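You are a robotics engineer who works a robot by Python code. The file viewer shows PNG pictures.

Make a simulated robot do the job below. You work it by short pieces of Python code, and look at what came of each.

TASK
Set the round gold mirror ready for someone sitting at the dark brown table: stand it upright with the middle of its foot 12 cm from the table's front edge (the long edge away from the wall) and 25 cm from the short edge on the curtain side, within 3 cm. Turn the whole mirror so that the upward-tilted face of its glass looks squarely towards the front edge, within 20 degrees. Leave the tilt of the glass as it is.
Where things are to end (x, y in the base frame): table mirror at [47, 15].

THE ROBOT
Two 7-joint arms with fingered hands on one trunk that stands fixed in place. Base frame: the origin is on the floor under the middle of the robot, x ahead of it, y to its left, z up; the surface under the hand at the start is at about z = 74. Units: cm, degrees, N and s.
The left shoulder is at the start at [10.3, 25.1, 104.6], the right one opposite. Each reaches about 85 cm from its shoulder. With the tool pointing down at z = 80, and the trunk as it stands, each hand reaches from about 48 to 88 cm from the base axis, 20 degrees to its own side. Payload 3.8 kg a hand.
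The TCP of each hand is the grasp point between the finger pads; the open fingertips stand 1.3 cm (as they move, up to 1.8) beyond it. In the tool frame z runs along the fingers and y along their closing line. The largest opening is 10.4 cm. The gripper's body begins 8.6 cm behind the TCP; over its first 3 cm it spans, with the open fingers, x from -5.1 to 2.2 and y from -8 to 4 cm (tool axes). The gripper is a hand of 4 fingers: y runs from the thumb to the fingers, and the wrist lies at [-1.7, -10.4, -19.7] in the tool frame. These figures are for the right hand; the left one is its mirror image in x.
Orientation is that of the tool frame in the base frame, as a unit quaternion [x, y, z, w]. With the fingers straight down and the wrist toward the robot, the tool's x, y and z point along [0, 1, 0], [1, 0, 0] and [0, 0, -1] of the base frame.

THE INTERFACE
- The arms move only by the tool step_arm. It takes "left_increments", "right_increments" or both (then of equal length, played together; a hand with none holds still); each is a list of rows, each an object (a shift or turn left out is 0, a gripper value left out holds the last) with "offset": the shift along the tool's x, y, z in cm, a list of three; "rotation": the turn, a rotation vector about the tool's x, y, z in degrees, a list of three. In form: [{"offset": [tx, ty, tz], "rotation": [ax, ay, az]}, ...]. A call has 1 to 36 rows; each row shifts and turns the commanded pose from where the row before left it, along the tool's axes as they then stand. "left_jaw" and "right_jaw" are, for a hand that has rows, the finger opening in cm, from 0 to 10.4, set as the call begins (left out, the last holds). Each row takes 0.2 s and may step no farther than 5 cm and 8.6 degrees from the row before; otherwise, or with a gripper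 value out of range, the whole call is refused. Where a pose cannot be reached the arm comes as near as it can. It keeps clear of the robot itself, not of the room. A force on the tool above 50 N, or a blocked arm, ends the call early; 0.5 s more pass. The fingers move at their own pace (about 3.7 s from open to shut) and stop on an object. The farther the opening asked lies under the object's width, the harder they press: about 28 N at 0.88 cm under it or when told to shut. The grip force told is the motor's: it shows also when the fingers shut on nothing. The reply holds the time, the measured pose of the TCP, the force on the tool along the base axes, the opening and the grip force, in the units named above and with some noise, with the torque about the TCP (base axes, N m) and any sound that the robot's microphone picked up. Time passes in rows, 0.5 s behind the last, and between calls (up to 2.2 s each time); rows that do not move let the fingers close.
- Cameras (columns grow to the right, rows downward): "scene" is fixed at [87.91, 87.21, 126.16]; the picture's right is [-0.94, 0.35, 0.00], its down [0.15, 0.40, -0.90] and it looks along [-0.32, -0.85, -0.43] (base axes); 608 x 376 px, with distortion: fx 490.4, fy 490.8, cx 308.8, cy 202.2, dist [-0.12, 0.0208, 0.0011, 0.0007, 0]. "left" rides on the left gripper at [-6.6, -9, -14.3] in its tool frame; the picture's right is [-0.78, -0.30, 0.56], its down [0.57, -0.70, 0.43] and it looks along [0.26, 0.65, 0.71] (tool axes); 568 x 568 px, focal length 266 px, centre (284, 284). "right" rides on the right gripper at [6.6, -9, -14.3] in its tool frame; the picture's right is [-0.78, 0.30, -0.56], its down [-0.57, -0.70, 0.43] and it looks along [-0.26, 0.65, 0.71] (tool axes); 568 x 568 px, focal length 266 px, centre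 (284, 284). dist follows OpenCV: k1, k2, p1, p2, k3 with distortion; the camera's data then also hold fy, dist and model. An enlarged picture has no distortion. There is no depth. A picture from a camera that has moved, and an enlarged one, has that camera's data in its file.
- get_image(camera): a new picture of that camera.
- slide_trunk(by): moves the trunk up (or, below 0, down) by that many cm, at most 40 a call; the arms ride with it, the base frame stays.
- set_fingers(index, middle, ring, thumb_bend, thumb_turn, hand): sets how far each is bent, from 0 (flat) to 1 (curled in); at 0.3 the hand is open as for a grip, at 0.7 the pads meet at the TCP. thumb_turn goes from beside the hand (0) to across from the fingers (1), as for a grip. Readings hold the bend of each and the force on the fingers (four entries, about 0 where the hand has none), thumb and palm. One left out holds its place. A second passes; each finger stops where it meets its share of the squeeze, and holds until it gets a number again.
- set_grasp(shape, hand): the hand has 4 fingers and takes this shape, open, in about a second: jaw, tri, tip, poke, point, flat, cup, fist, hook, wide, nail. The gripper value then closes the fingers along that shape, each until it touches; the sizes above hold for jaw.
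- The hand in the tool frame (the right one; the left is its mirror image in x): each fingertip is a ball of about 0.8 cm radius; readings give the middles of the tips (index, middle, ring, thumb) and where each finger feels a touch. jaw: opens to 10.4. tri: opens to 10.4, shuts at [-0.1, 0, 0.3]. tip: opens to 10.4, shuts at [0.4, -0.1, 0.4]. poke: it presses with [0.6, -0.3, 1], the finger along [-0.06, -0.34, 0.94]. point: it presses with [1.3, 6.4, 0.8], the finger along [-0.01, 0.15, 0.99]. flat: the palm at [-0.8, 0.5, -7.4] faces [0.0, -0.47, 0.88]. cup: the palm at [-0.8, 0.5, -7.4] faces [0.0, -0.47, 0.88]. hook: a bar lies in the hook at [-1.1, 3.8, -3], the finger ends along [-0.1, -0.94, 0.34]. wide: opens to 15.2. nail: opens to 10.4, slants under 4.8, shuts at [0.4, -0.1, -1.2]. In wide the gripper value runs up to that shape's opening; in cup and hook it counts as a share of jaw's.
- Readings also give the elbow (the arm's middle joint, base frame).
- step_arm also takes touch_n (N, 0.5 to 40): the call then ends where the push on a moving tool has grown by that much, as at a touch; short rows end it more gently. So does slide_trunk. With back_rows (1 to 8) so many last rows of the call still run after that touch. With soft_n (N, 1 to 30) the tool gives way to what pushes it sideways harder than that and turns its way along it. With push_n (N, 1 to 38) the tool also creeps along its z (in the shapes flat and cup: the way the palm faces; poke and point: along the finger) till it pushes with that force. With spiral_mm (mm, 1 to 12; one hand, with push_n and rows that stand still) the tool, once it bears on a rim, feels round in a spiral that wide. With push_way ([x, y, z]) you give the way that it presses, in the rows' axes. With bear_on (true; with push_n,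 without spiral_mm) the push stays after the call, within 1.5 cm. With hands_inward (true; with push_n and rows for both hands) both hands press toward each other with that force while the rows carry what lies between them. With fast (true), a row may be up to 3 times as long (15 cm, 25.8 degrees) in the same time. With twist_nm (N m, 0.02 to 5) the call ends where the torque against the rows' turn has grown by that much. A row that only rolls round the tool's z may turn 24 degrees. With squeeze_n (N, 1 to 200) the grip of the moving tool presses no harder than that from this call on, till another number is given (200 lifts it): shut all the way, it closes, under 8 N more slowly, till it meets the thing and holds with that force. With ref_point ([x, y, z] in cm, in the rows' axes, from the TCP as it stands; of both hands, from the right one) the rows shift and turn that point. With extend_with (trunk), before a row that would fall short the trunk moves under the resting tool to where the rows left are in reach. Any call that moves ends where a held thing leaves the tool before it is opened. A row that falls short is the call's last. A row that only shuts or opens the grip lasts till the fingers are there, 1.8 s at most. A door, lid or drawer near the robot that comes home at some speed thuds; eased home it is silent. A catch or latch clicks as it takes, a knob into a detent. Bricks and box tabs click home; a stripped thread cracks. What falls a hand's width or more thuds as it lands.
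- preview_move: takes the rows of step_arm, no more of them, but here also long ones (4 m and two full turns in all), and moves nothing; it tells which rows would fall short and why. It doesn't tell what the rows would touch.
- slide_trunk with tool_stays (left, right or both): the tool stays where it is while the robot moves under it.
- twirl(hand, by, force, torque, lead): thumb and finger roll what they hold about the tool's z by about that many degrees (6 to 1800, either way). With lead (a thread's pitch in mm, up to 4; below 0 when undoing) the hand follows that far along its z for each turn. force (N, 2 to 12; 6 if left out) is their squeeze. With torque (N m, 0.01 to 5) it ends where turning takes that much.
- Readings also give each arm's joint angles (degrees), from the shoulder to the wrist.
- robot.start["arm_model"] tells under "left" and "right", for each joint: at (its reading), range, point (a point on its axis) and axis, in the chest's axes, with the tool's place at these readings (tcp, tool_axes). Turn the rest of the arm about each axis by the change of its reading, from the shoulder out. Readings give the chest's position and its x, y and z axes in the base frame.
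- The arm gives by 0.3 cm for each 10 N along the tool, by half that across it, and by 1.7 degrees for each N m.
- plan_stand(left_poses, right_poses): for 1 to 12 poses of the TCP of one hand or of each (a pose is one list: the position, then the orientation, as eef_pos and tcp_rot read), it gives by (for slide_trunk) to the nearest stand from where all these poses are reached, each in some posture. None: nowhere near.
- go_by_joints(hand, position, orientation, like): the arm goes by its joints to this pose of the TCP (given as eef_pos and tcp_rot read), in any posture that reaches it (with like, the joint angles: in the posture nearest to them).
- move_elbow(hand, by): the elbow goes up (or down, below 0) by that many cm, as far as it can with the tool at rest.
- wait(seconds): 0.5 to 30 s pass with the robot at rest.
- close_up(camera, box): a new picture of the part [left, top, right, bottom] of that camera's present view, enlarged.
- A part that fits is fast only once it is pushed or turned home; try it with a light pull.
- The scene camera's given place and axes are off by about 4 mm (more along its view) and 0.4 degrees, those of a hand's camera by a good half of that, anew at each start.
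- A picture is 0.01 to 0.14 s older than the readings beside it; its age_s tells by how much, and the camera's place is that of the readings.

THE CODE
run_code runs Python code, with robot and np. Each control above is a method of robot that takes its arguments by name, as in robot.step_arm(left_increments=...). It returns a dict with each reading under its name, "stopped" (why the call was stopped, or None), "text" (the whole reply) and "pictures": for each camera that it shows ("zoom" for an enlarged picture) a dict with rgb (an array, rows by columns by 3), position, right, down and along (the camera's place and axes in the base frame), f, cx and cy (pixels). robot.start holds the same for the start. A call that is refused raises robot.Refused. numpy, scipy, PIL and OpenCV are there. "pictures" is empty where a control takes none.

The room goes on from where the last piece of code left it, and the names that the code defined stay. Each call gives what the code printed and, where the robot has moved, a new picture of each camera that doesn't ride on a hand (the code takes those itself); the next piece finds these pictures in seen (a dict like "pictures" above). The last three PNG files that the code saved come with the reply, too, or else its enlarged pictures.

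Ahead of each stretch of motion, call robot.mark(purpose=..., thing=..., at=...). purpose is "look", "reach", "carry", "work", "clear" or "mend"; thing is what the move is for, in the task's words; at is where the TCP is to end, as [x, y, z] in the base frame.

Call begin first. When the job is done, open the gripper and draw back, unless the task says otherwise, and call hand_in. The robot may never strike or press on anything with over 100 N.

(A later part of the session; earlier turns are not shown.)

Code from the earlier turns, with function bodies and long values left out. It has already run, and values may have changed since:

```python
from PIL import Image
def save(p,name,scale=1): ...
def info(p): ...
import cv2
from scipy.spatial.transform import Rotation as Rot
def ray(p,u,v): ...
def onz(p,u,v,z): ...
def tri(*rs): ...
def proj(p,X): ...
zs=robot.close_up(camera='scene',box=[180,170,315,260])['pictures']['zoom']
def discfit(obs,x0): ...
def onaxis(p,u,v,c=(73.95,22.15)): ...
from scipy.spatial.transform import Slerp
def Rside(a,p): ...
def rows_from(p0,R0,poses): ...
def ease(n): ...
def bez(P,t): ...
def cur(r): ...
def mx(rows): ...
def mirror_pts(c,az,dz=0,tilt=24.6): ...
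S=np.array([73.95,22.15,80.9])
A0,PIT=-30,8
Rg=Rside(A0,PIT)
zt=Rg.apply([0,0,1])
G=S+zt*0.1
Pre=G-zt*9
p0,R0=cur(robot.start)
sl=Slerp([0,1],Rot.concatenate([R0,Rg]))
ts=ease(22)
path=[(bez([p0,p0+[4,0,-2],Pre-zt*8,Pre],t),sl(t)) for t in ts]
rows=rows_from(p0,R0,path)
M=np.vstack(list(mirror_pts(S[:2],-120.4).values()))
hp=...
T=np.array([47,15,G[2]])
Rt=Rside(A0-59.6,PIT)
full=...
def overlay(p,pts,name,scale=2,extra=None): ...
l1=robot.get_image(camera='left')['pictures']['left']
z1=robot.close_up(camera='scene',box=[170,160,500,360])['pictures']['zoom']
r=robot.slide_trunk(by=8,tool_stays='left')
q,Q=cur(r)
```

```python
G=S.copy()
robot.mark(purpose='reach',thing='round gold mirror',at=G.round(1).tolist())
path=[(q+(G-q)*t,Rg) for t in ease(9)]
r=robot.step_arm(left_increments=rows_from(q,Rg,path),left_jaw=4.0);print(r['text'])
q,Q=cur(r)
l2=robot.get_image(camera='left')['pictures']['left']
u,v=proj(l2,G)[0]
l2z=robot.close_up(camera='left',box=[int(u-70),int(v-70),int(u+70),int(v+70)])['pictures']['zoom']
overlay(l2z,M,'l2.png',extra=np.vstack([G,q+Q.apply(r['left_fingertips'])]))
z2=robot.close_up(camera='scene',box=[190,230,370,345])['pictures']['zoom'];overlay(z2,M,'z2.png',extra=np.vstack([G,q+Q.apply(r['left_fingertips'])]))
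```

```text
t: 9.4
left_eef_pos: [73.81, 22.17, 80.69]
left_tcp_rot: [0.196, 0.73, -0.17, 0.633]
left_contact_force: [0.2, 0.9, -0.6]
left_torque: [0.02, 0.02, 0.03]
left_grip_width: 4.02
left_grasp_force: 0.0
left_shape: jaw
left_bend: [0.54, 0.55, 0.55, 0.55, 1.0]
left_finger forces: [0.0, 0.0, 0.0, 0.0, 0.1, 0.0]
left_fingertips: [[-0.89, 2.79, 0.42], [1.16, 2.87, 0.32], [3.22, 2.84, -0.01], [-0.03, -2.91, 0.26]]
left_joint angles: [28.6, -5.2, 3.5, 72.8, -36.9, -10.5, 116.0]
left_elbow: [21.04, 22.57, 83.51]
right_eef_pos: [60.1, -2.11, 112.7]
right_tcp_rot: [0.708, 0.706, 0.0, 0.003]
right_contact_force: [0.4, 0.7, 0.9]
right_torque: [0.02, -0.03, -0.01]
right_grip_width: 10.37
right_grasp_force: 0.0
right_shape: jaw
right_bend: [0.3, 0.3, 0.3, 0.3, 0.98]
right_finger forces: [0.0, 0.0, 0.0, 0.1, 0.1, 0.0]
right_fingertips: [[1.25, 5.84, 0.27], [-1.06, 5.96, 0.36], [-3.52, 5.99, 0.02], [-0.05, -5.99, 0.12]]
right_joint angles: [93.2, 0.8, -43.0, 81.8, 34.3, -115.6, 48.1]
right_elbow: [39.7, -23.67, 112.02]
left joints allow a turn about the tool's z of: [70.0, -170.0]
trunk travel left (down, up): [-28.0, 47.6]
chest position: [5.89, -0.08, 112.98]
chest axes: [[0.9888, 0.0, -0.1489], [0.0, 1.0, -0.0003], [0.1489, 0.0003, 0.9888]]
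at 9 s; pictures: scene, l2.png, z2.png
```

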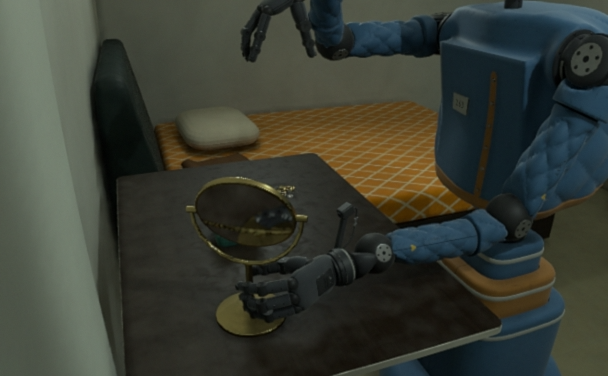

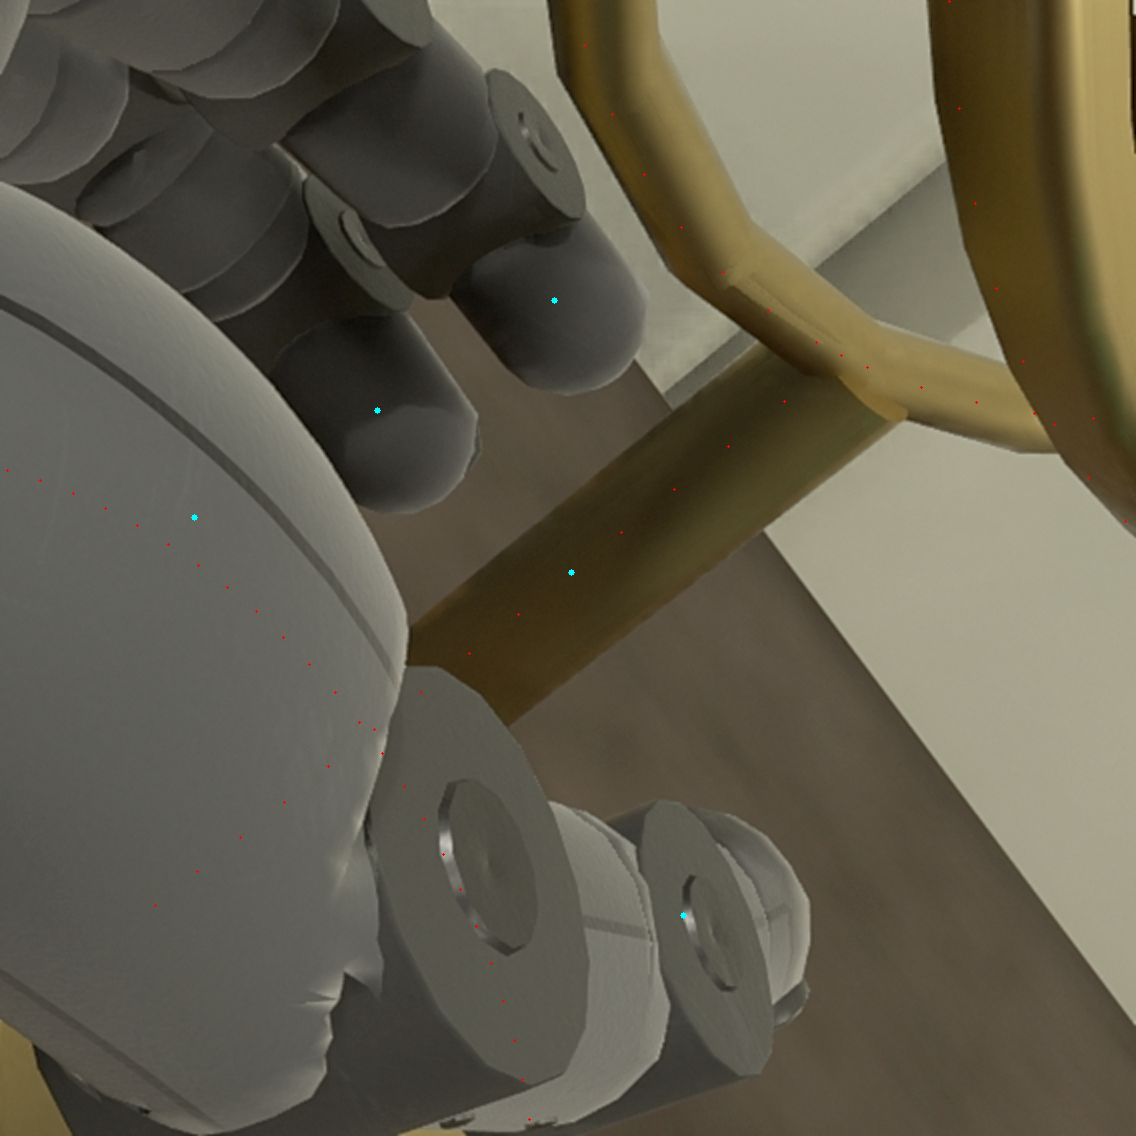

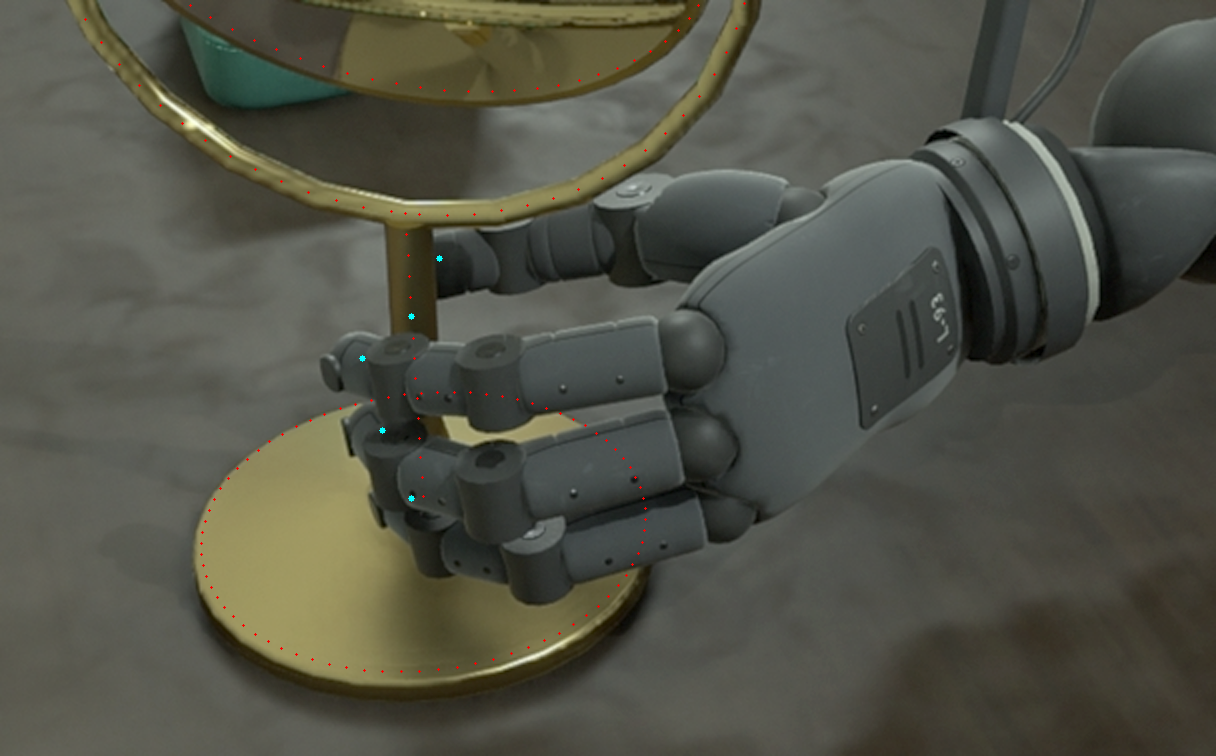

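```python
def show(r): print('\n'.join(l for l in r['text'].split('\n') if not l.startswith(('right','chest','trunk'))), '\nstopped:',r['stopped'])
r=robot.step_arm(left_increments=[{'offset':[-0.15,0,0.12]}]+[{'offset':[0,0,0]}]*7,left_jaw=0);show(r)
q,Q=cur(r)
l3z=robot.close_up(camera='left',box=[int(u-70),int(v-70),int(u+70),int(v+70)])['pictures']['zoom']
l3=robot.get_image(camera='left')['pictures']['left']
overlay(l3z,M,'l3z.png',extra=np.vstack([G,q+Q.apply(r['left_fingertips'])]))
overlay(l3,M,'l3.png')
z3=robot.close_up(camera='scene',box=[165,165,335,345])['pictures']['zoom'];overlay(z3,M,'z3.png')
```

```text
t: 11.6
left_eef_pos: [73.94, 21.99, 81.04]
left_tcp_rot: [0.197, 0.73, -0.169, 0.632]
left_contact_force: [0.6, -1.4, -0.6]
left_mean force: [0.74, 0.24, -0.02]
left_torque: [-0.01, 0.02, -0.01]
left_grip_width: 0.27
left_grasp_force: 28.1
left_shape: jaw
left_bend: [0.71, 0.71, 0.71, 0.72, 1.0]
left_finger forces: [1.0, 0.1, 0.2, 0.1, 0.2, 0.1]
left_fingertips: [[-0.65, 0.41, 0.31], [1.07, 0.59, 0.1], [3.04, 0.69, -0.15], [0.06, -0.09, -0.07]]
left_touch: [[-0.79, 0.8, -1.74], -, -, -]
left_joint angles: [28.9, -5.1, 3.2, 72.9, -36.5, -11.1, 115.9]
left_elbow: [21.43, 22.2, 83.77]
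left joints allow a turn about the tool's z of: [70.0, -170.0] 
stopped: None
at 12 s; pictures: scene, l3z.png, l3.png, z3.png
```

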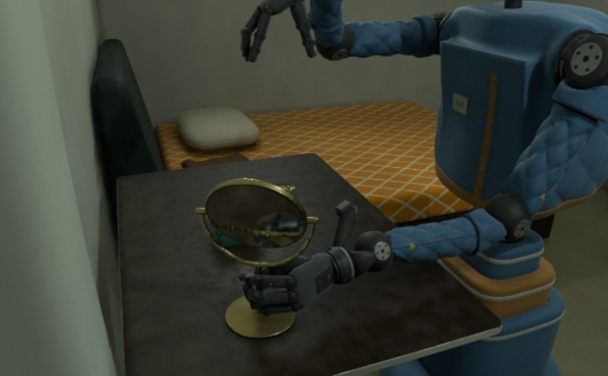

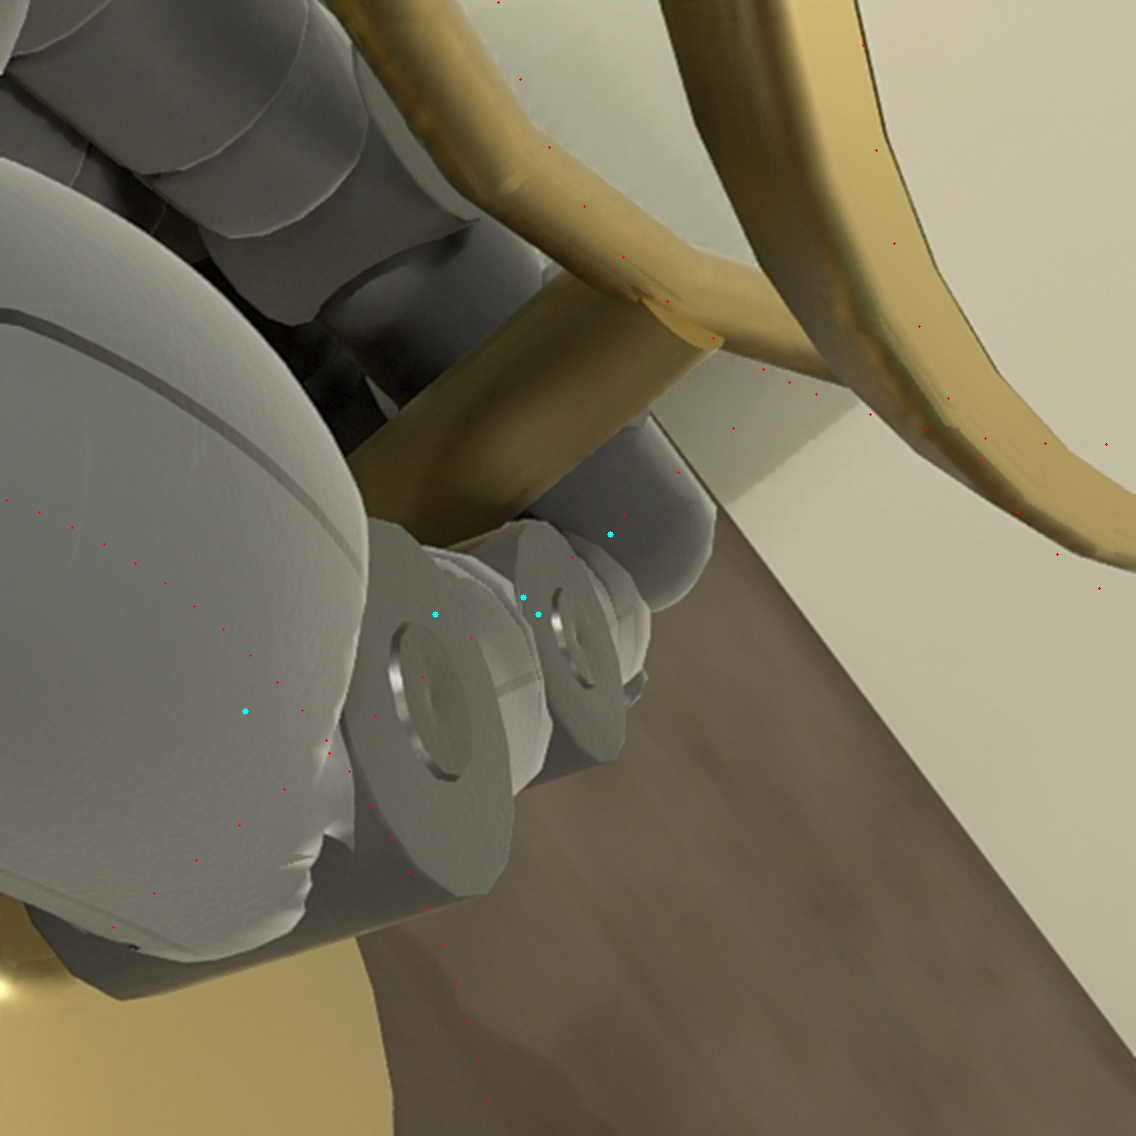

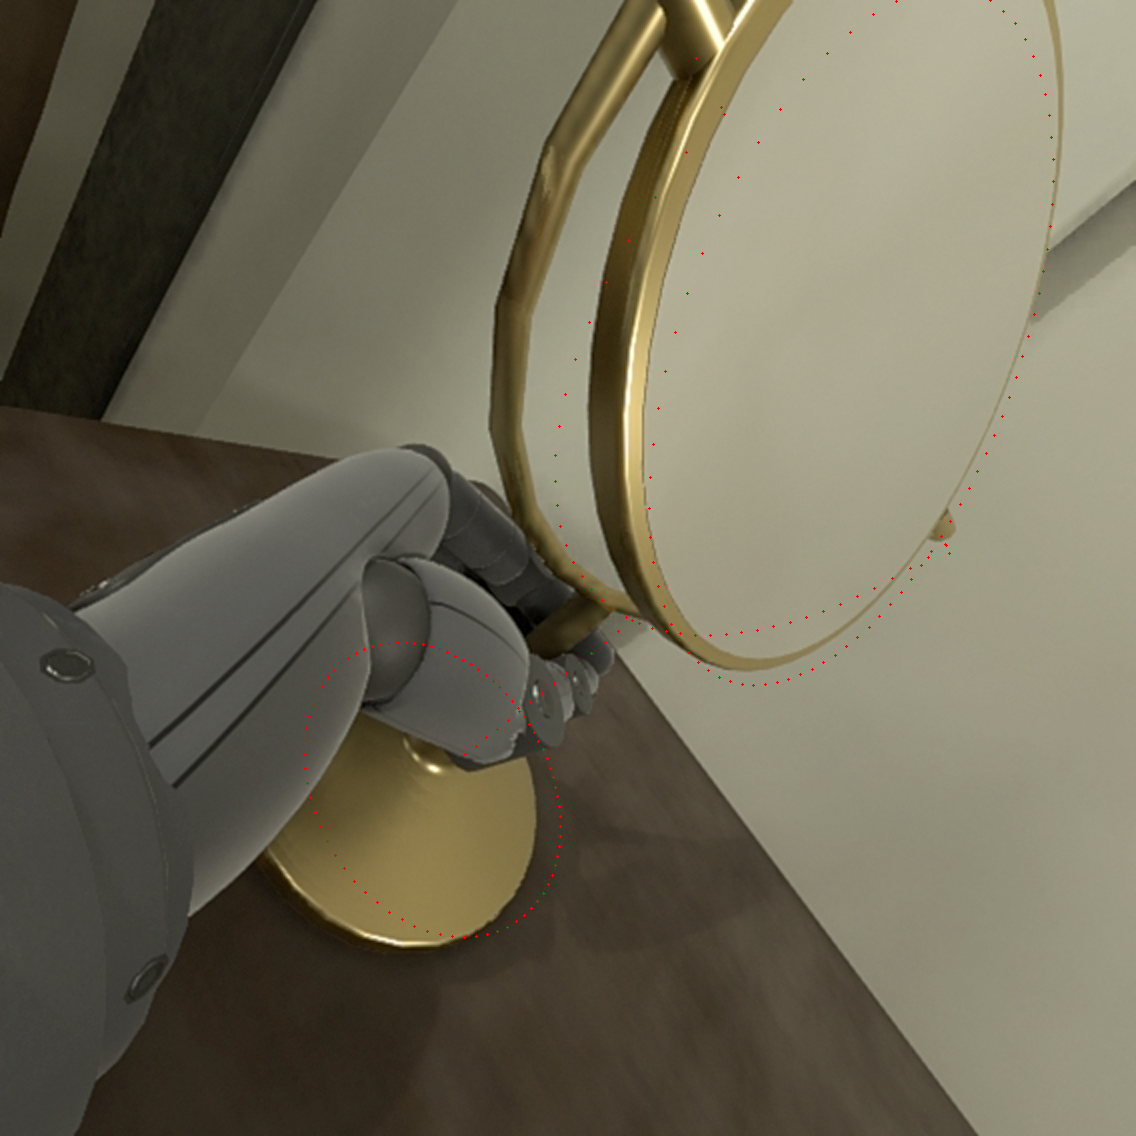

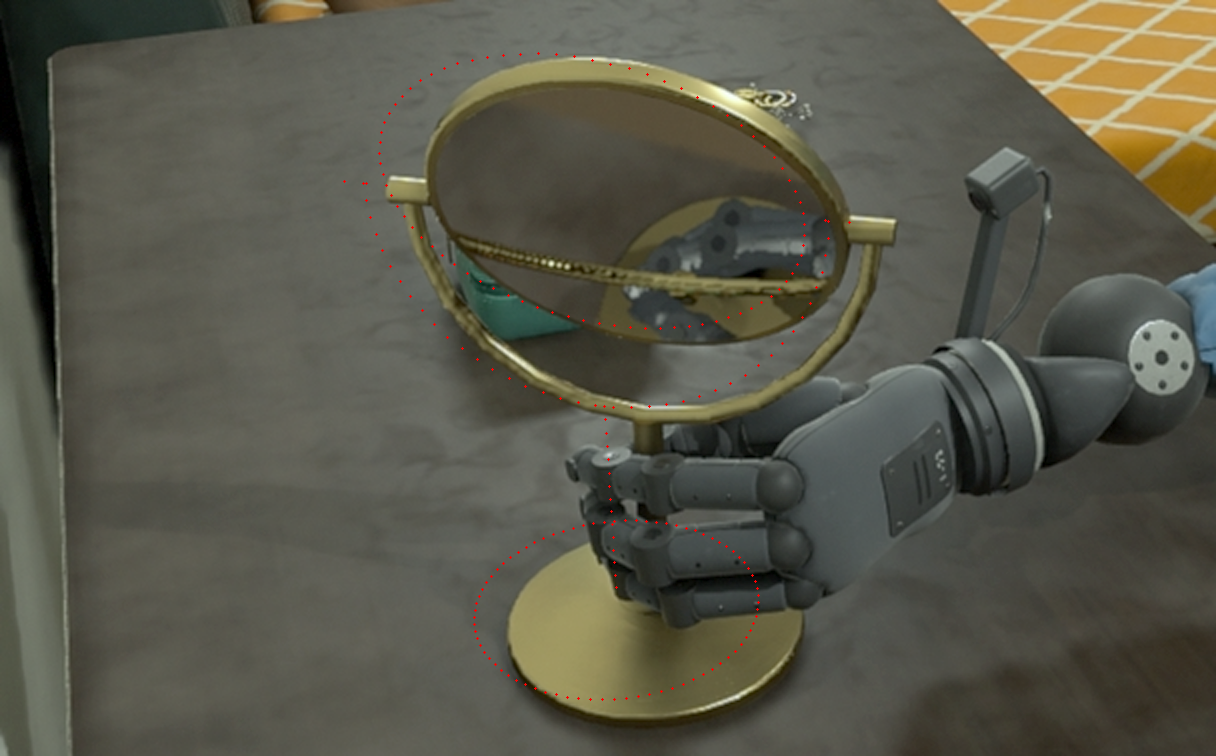

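```python
r3=r
za=robot.close_up(camera='scene',box=[215,255,315,340])['pictures']['zoom']
zb=robot.close_up(camera='scene',box=[190,172,325,262])['pictures']['zoom']
rr=robot.get_image(camera='right')['pictures']['right']
print(proj(rr,[G,[73,23,75],[73,23,93]]))
zc=robot.close_up(camera='right',box=[0,100,200,300])['pictures']['zoom']
tips=q+Q.apply(r['left_fingertips'])
overlay(za,tips,'za.png',extra=tips);overlay(zb,tips,'zb.png');overlay(zc,tips,'zc.png',extra=tips)
```

```text
[[ 81.23989501 242.51957463]
 [ 71.5401306  260.97184726]
 [ 70.34432252 191.27248685]]
at 12 s; pictures: za.png, zb.png, zc.png
```

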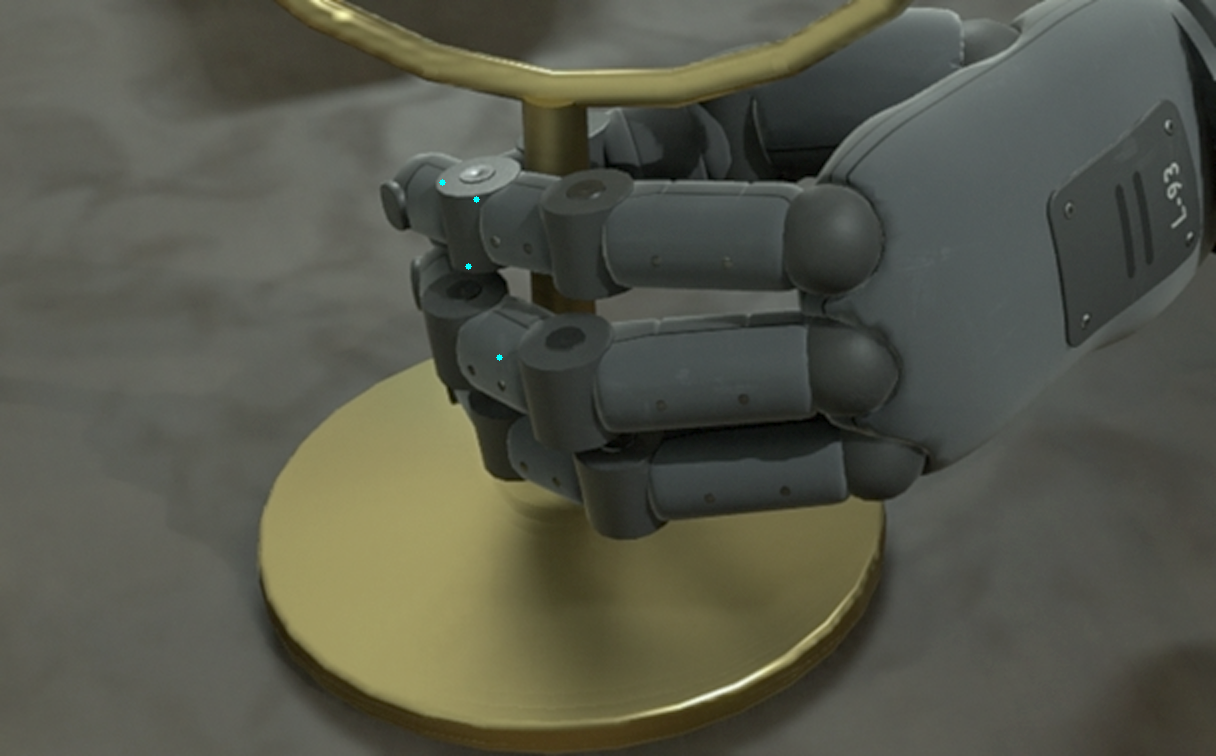

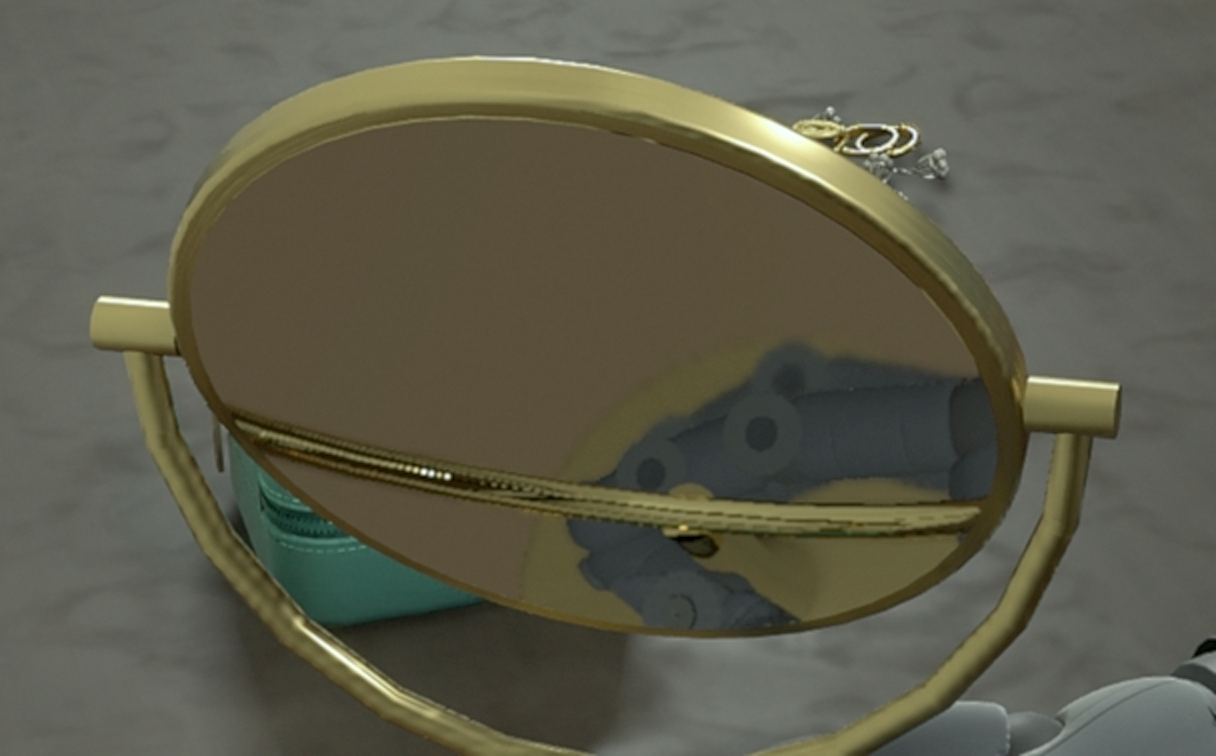

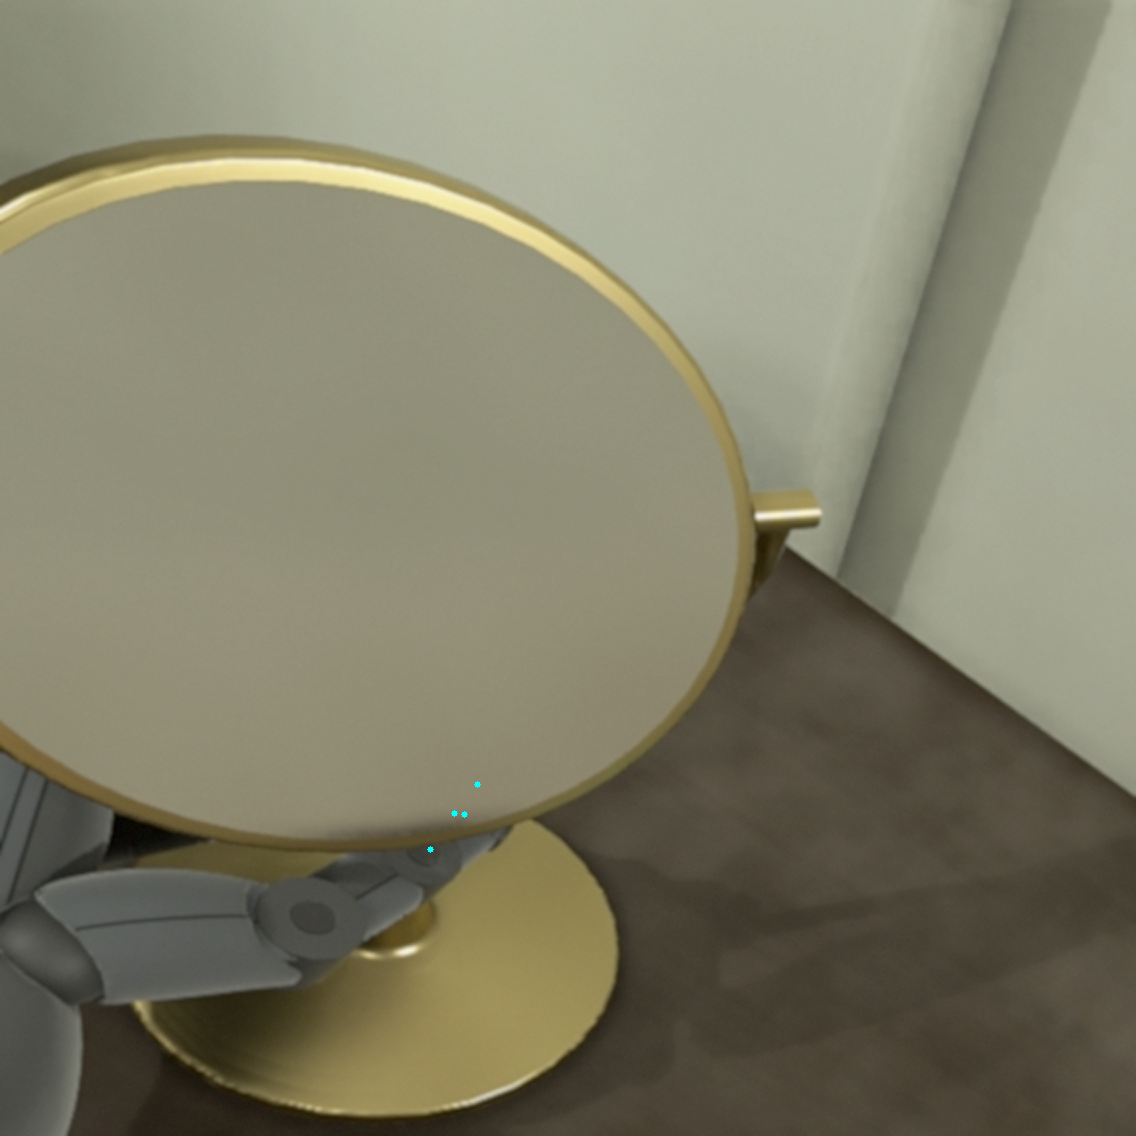

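```python
lz=robot.close_up(camera='left',box=[int(u-70),int(v-70),int(u+70),int(v+70)])['pictures']['zoom']
lf=robot.get_image(camera='left')['pictures']['left']
print(lz['position'],l3z['position'])
def edge_plane(p,a,b,inside):
    o,d1=ray(p,a[0]/2,a[1]/2);_,d2=ray(p,b[0]/2,b[1]/2);_,di=ray(p,inside[0]/2,inside[1]/2)
    n=np.cross(d1,d2);n/=np.linalg.norm(n)
    return o,(n if n@di>0 else -n)
def stemfit(planes,z,rad=None):
    A=[];b=[]
    for o,n in planes:
        A.append([n[0],n[1],-1]);b.append(n@o-n[2]*z)
    x=np.linalg.lstsq(np.array(A),np.array(b),rcond=None)[0]
    return x.round(3),(np.array(A)@x-b).round(2)
# before closing
pl_=[edge_plane(l2z,(757,343),(410,625),(600,550)),edge_plane(l2z,(903,420),(512,722),(600,550)),edge_plane(z2,(386,230),(391,330),(410,280)),edge_plane(z2,(433,232),(438,335),(410,280))]
x,e=stemfit(pl_,82);print('before',x,e,Q.inv().apply([x[0]-q[0],x[1]-q[1],0]))
pl_=[edge_plane(l3z,(563,270),(350,460),(550,400)),edge_plane(l3z,(722,348),(527,512),(550,400)),edge_plane(za,(523,105),(532,300),(555,140)),edge_plane(za,(587,110),(597,308),(555,140))]
x,e=stemfit(pl_,82);print('now',x,e,Q.inv().apply([x[0]-q[0],x[1]-q[1],0]))
print(tri(ray(zb,96/2,322/2),ray(zc,816/2,508/2)),onz(zb,1117/2,410/2,92.75),onz(zs,1108/2,412/2,92.75),onz(zb,96/2,322/2,92.75),onz(zs,98/2,328/2,92.75))
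M2=np.vstack(list(mirror_pts(x[:2],-120.4).values()))
overlay(lz,M2,'lz.png');overlay(lf,M2,'lf.png');overlay(za,M2,'za.png')
```

```text
[57.83 20.83 89.76] [57.83 20.83 89.76]
before [73.869 22.056  0.581] [ 0.  0. -0. -0.] [ 0.01363763  0.02150579 -0.0935335 ]
now [72.541 23.123  0.591] [ 0.01  0.01 -0.01 -0.01] [ 0.25632094  0.27884905 -1.7599525 ]
(array([80.73, 18.27, 92.65]), [np.float64(0.03), np.float64(0.03)]) [64.48032349 28.25129181 92.75      ] [65.79497234 27.15030623 92.75      ] [80.73247949 18.50620228 92.75      ] [82.09460982 17.5025013  92.75      ]
at 12 s; pictures: lz.png, lf.png, za.png
```

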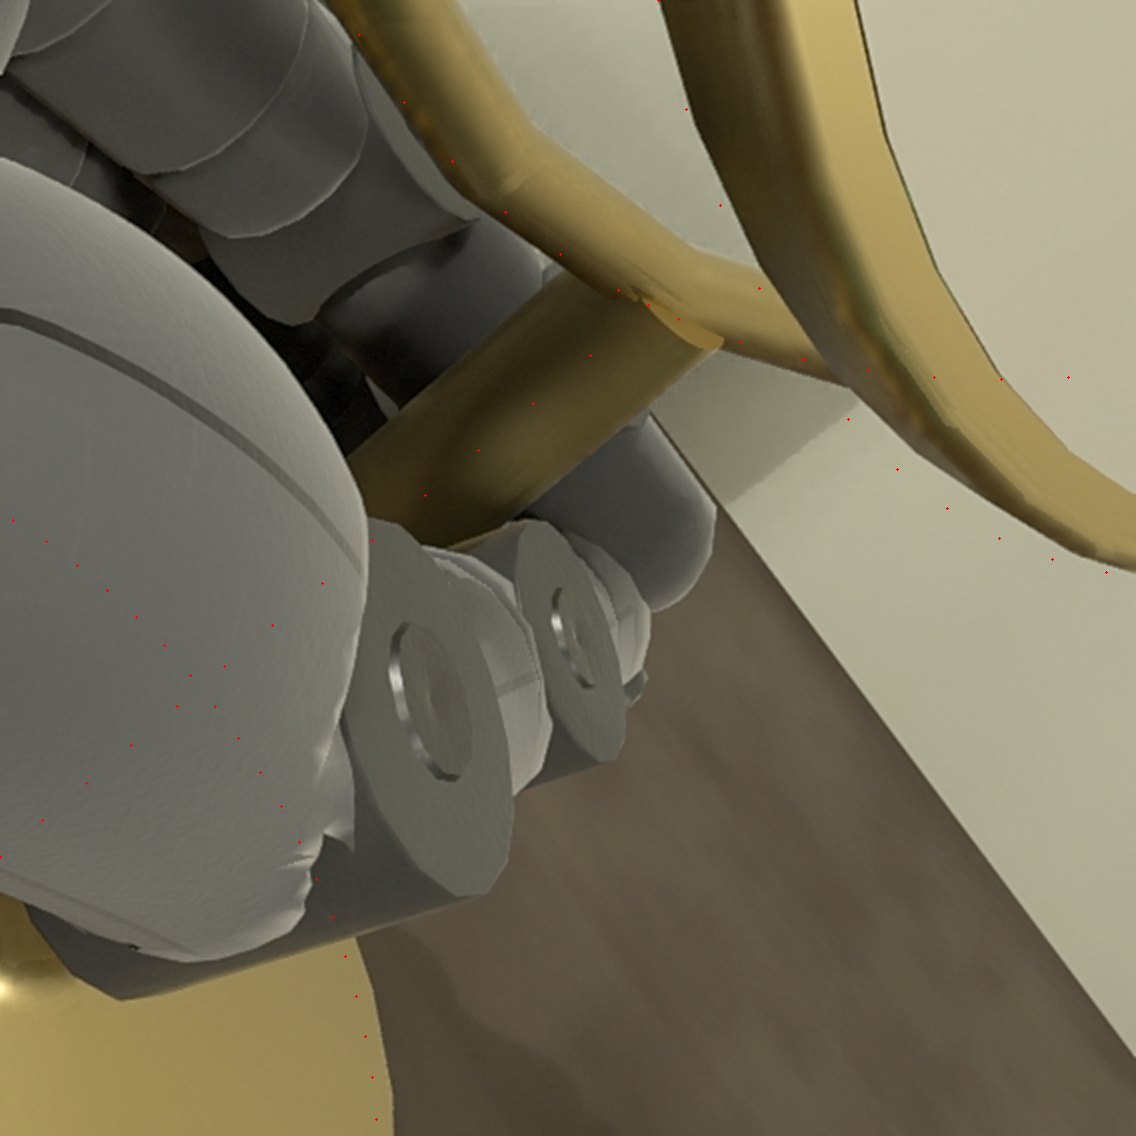

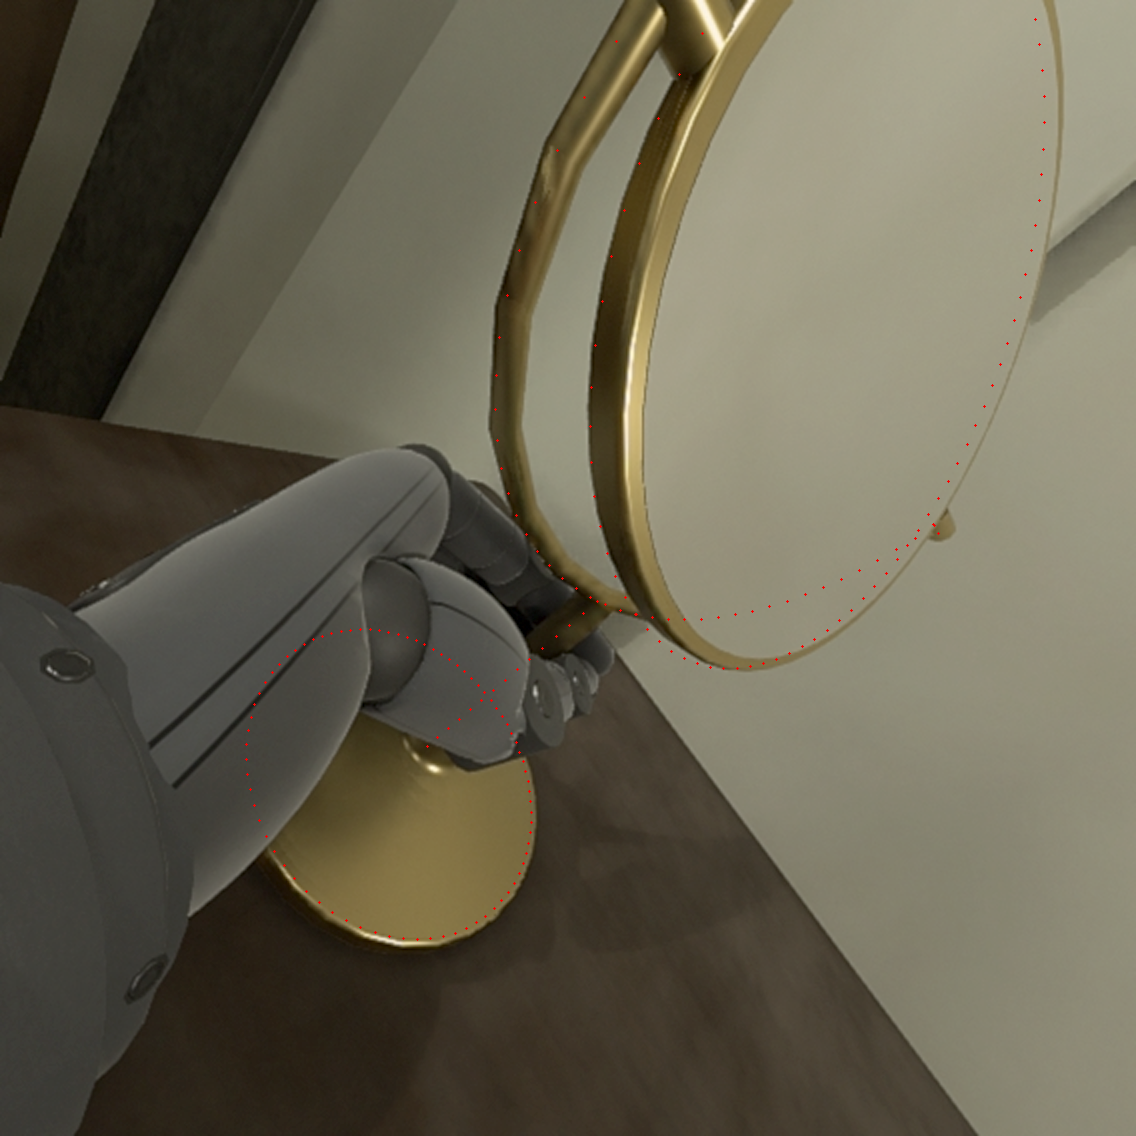

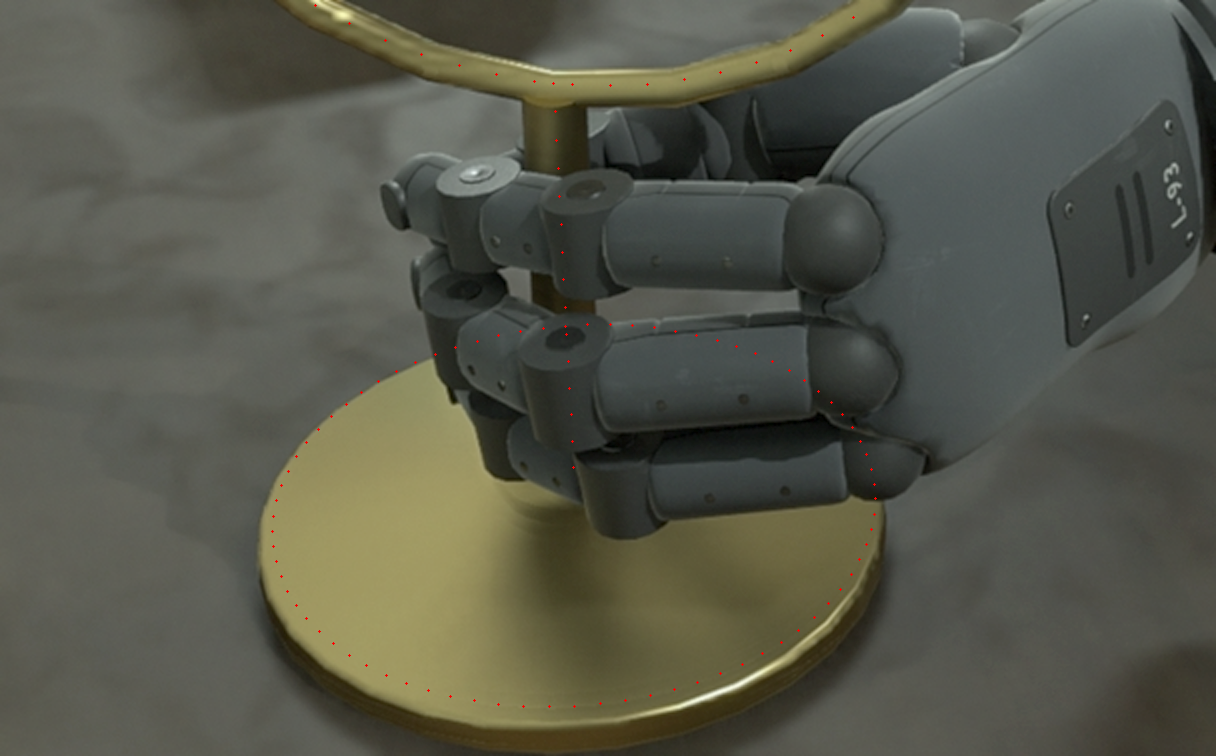

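```python
PIT=3
Rg=Rside(A0,PIT);zt=Rg.apply([0,0,1])
S=np.array([72.43,23.11,81.15])
G=S-0.33*zt
robot.mark(purpose='mend',thing='round gold mirror',at=G.round(1).tolist())
sl=Slerp([0,1],Rot.concatenate([Q,Rg]))
path=[(q,Q)]*2+[(q+(G-q)*t,sl(t)) for t in ease(6)]
r=robot.step_arm(left_increments=rows_from(q,Q,path),left_jaw=2.4);show(r)
q,Q=cur(r);print(G,Q.inv().apply(S-q))
tips=q+Q.apply(r['left_fingertips'])
l4z=robot.close_up(camera='left',box=[int(u-70),int(v-70),int(u+70),int(v+70)])['pictures']['zoom']
z4=robot.close_up(camera='scene',box=[215,255,315,320])['pictures']['zoom']
M2=np.vstack(list(mirror_pts(S[:2],-120.8).values()))
overlay(l4z,M2,'l4z.png',extra=tips);overlay(z4,M2,'z4.png',extra=tips)
```

```text
t: 14.7
left_eef_pos: [72.23, 23.35, 81.12]
left_tcp_rot: [0.187, 0.7, -0.18, 0.665]
left_contact_force: [-0.2, 0.7, 0.6]
left_torque: [-0.04, -0.03, -0.02]
left_grip_width: 2.4
left_grasp_force: 0.1
left_shape: jaw
left_bend: [0.61, 0.61, 0.61, 0.61, 1.0]
left_finger forces: [0.0, 0.1, 0.1, 0.0, 0.0, 0.0]
left_fingertips: [[-0.74, 1.85, 0.39], [1.04, 2.0, 0.25], [3.13, 1.95, -0.01], [-0.04, -2.03, 0.32]]
left_joint angles: [25.7, -5.1, 5.5, 74.6, -47.7, -4.6, 129.7]
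left_elbow: [19.66, 22.44, 82.93]
left joints allow a turn about the tool's z of: [0.0, -170.0] 
stopped: None
[72.14460328 23.27477387 81.16727087] [-0.04438482 -0.10746777  0.29151443]
at 15 s; pictures: scene, l4z.png, z4.png
```

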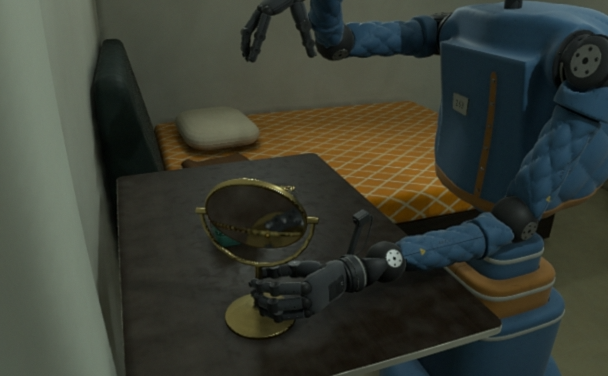

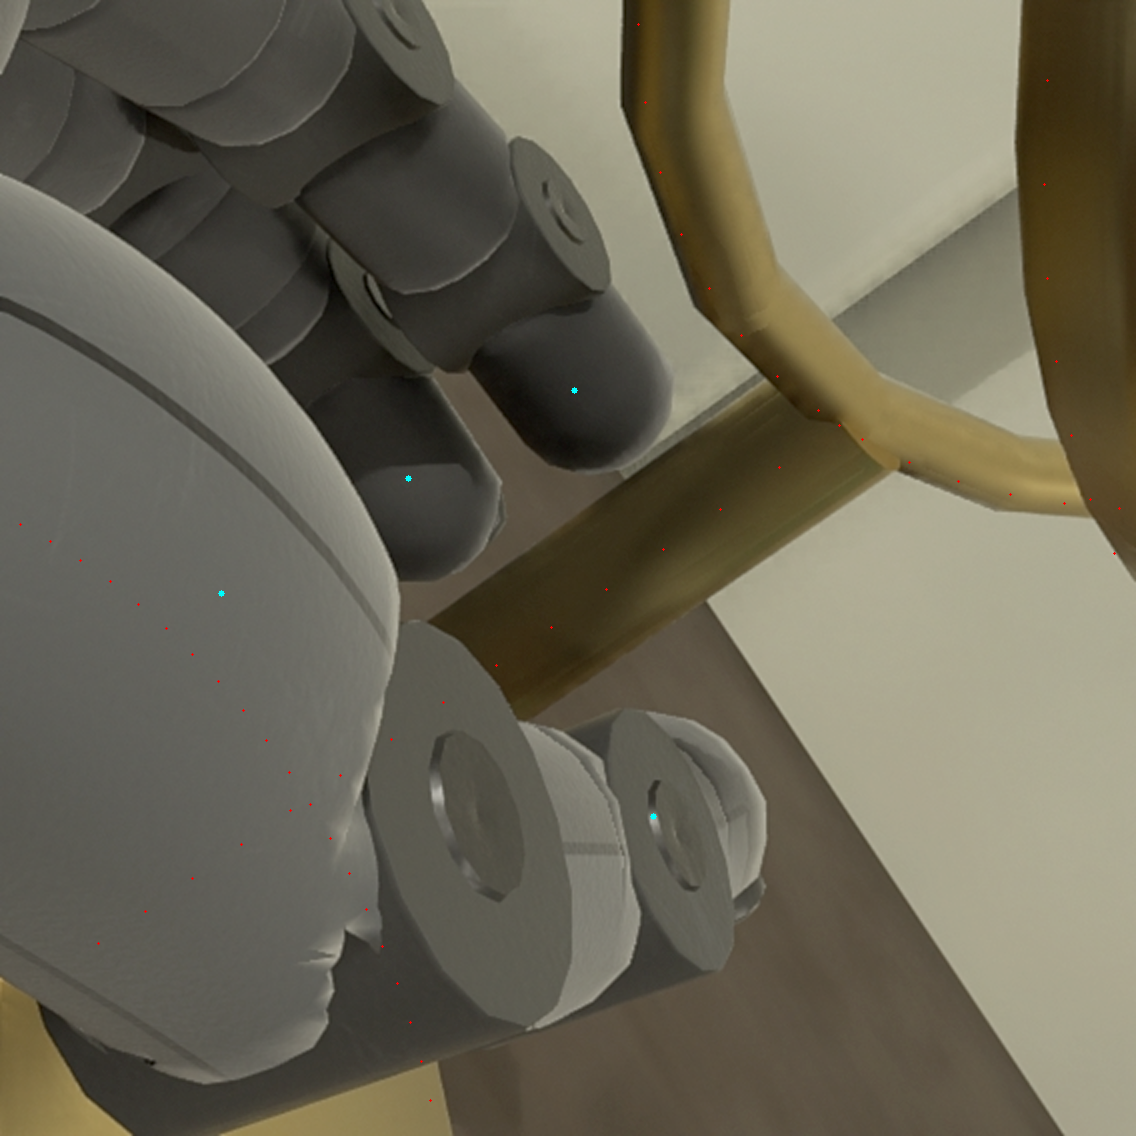

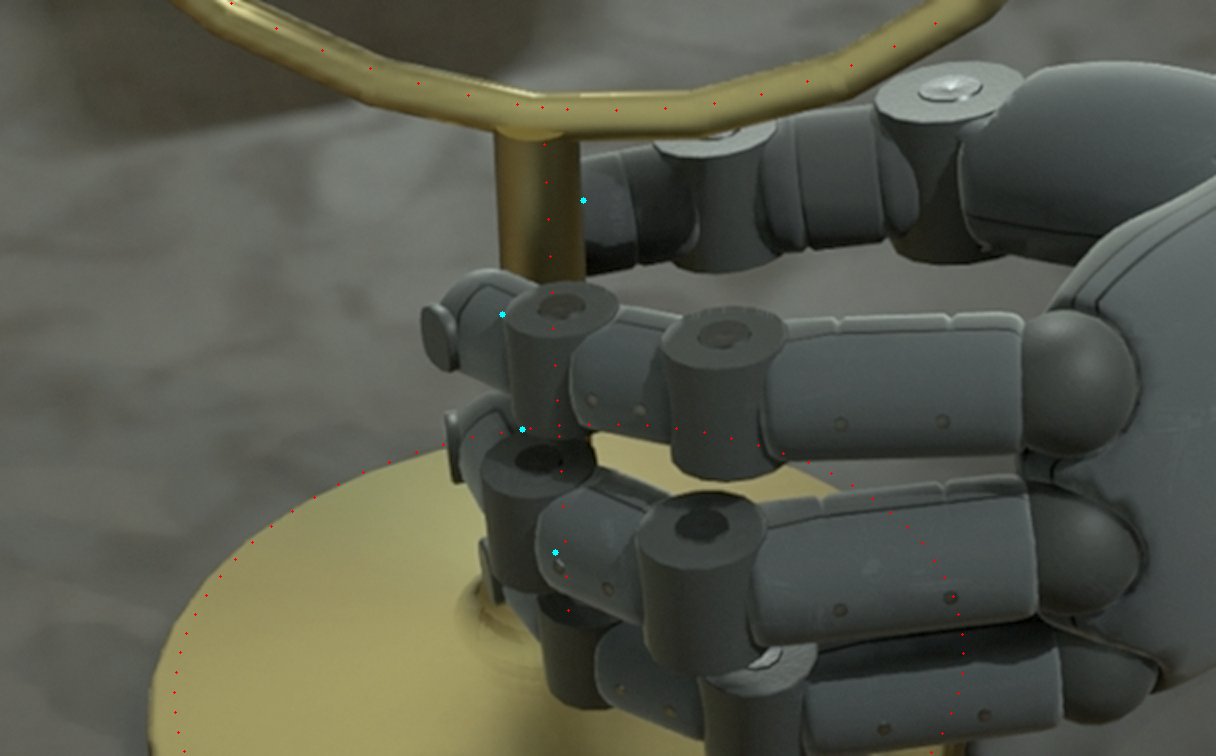

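```python
r=robot.step_arm(left_increments=[{'offset':[0,-0.07,-0.06]}]+[{'offset':[0,0,0]}]*5,left_jaw=0,squeeze_n=15);show(r)
q,Q=cur(r);print(Q.inv().apply(S-q))
tips=q+Q.apply(r['left_fingertips'])
l5z=robot.close_up(camera='left',box=[int(u-70),int(v-70),int(u+70),int(v+70)])['pictures']['zoom']
l5=robot.get_image(camera='left')['pictures']['left']
z5=robot.close_up(camera='scene',box=[165,165,335,345])['pictures']['zoom']
overlay(l5z,M2,'l5z.png',extra=tips);overlay(z5,M2,'z5.png',extra=tips)
```

```text
t: 17.1
left_eef_pos: [72.18, 23.4, 81.24]
left_tcp_rot: [0.188, 0.7, -0.18, 0.666]
left_contact_force: [0.4, 1.9, 0.4]
left_mean force: [0.52, 1.63, 0.47]
left_torque: [0.05, 0.0, 0.01]
left_grip_width: 0.85
left_grasp_force: 14.6
left_shape: jaw
left_bend: [0.67, 0.67, 0.68, 0.67, 1.0]
left_finger forces: [7.8, 3.7, 2.6, 0.0, 12.0, 0.0]
left_fingertips: [[-0.76, 1.16, 0.39], [1.06, 1.17, 0.43], [2.93, 1.09, -0.01], [-0.05, -1.12, 0.22]]
left_touch: [[-0.81, 0.59, 0.3], [1.16, 0.56, 0.43], [3.03, 0.57, 0.25], [-0.02, -0.62, 0.29]]
left_joint angles: [25.5, -5.0, 5.3, 75.0, -47.5, -4.8, 129.7]
left_elbow: [19.68, 22.73, 82.72]
left joints allow a turn about the tool's z of: [0.0, -170.0] 
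stopped: None
[ 0.07224069 -0.12504037  0.36584996]
at 17 s; pictures: scene, l5z.png, z5.png
```

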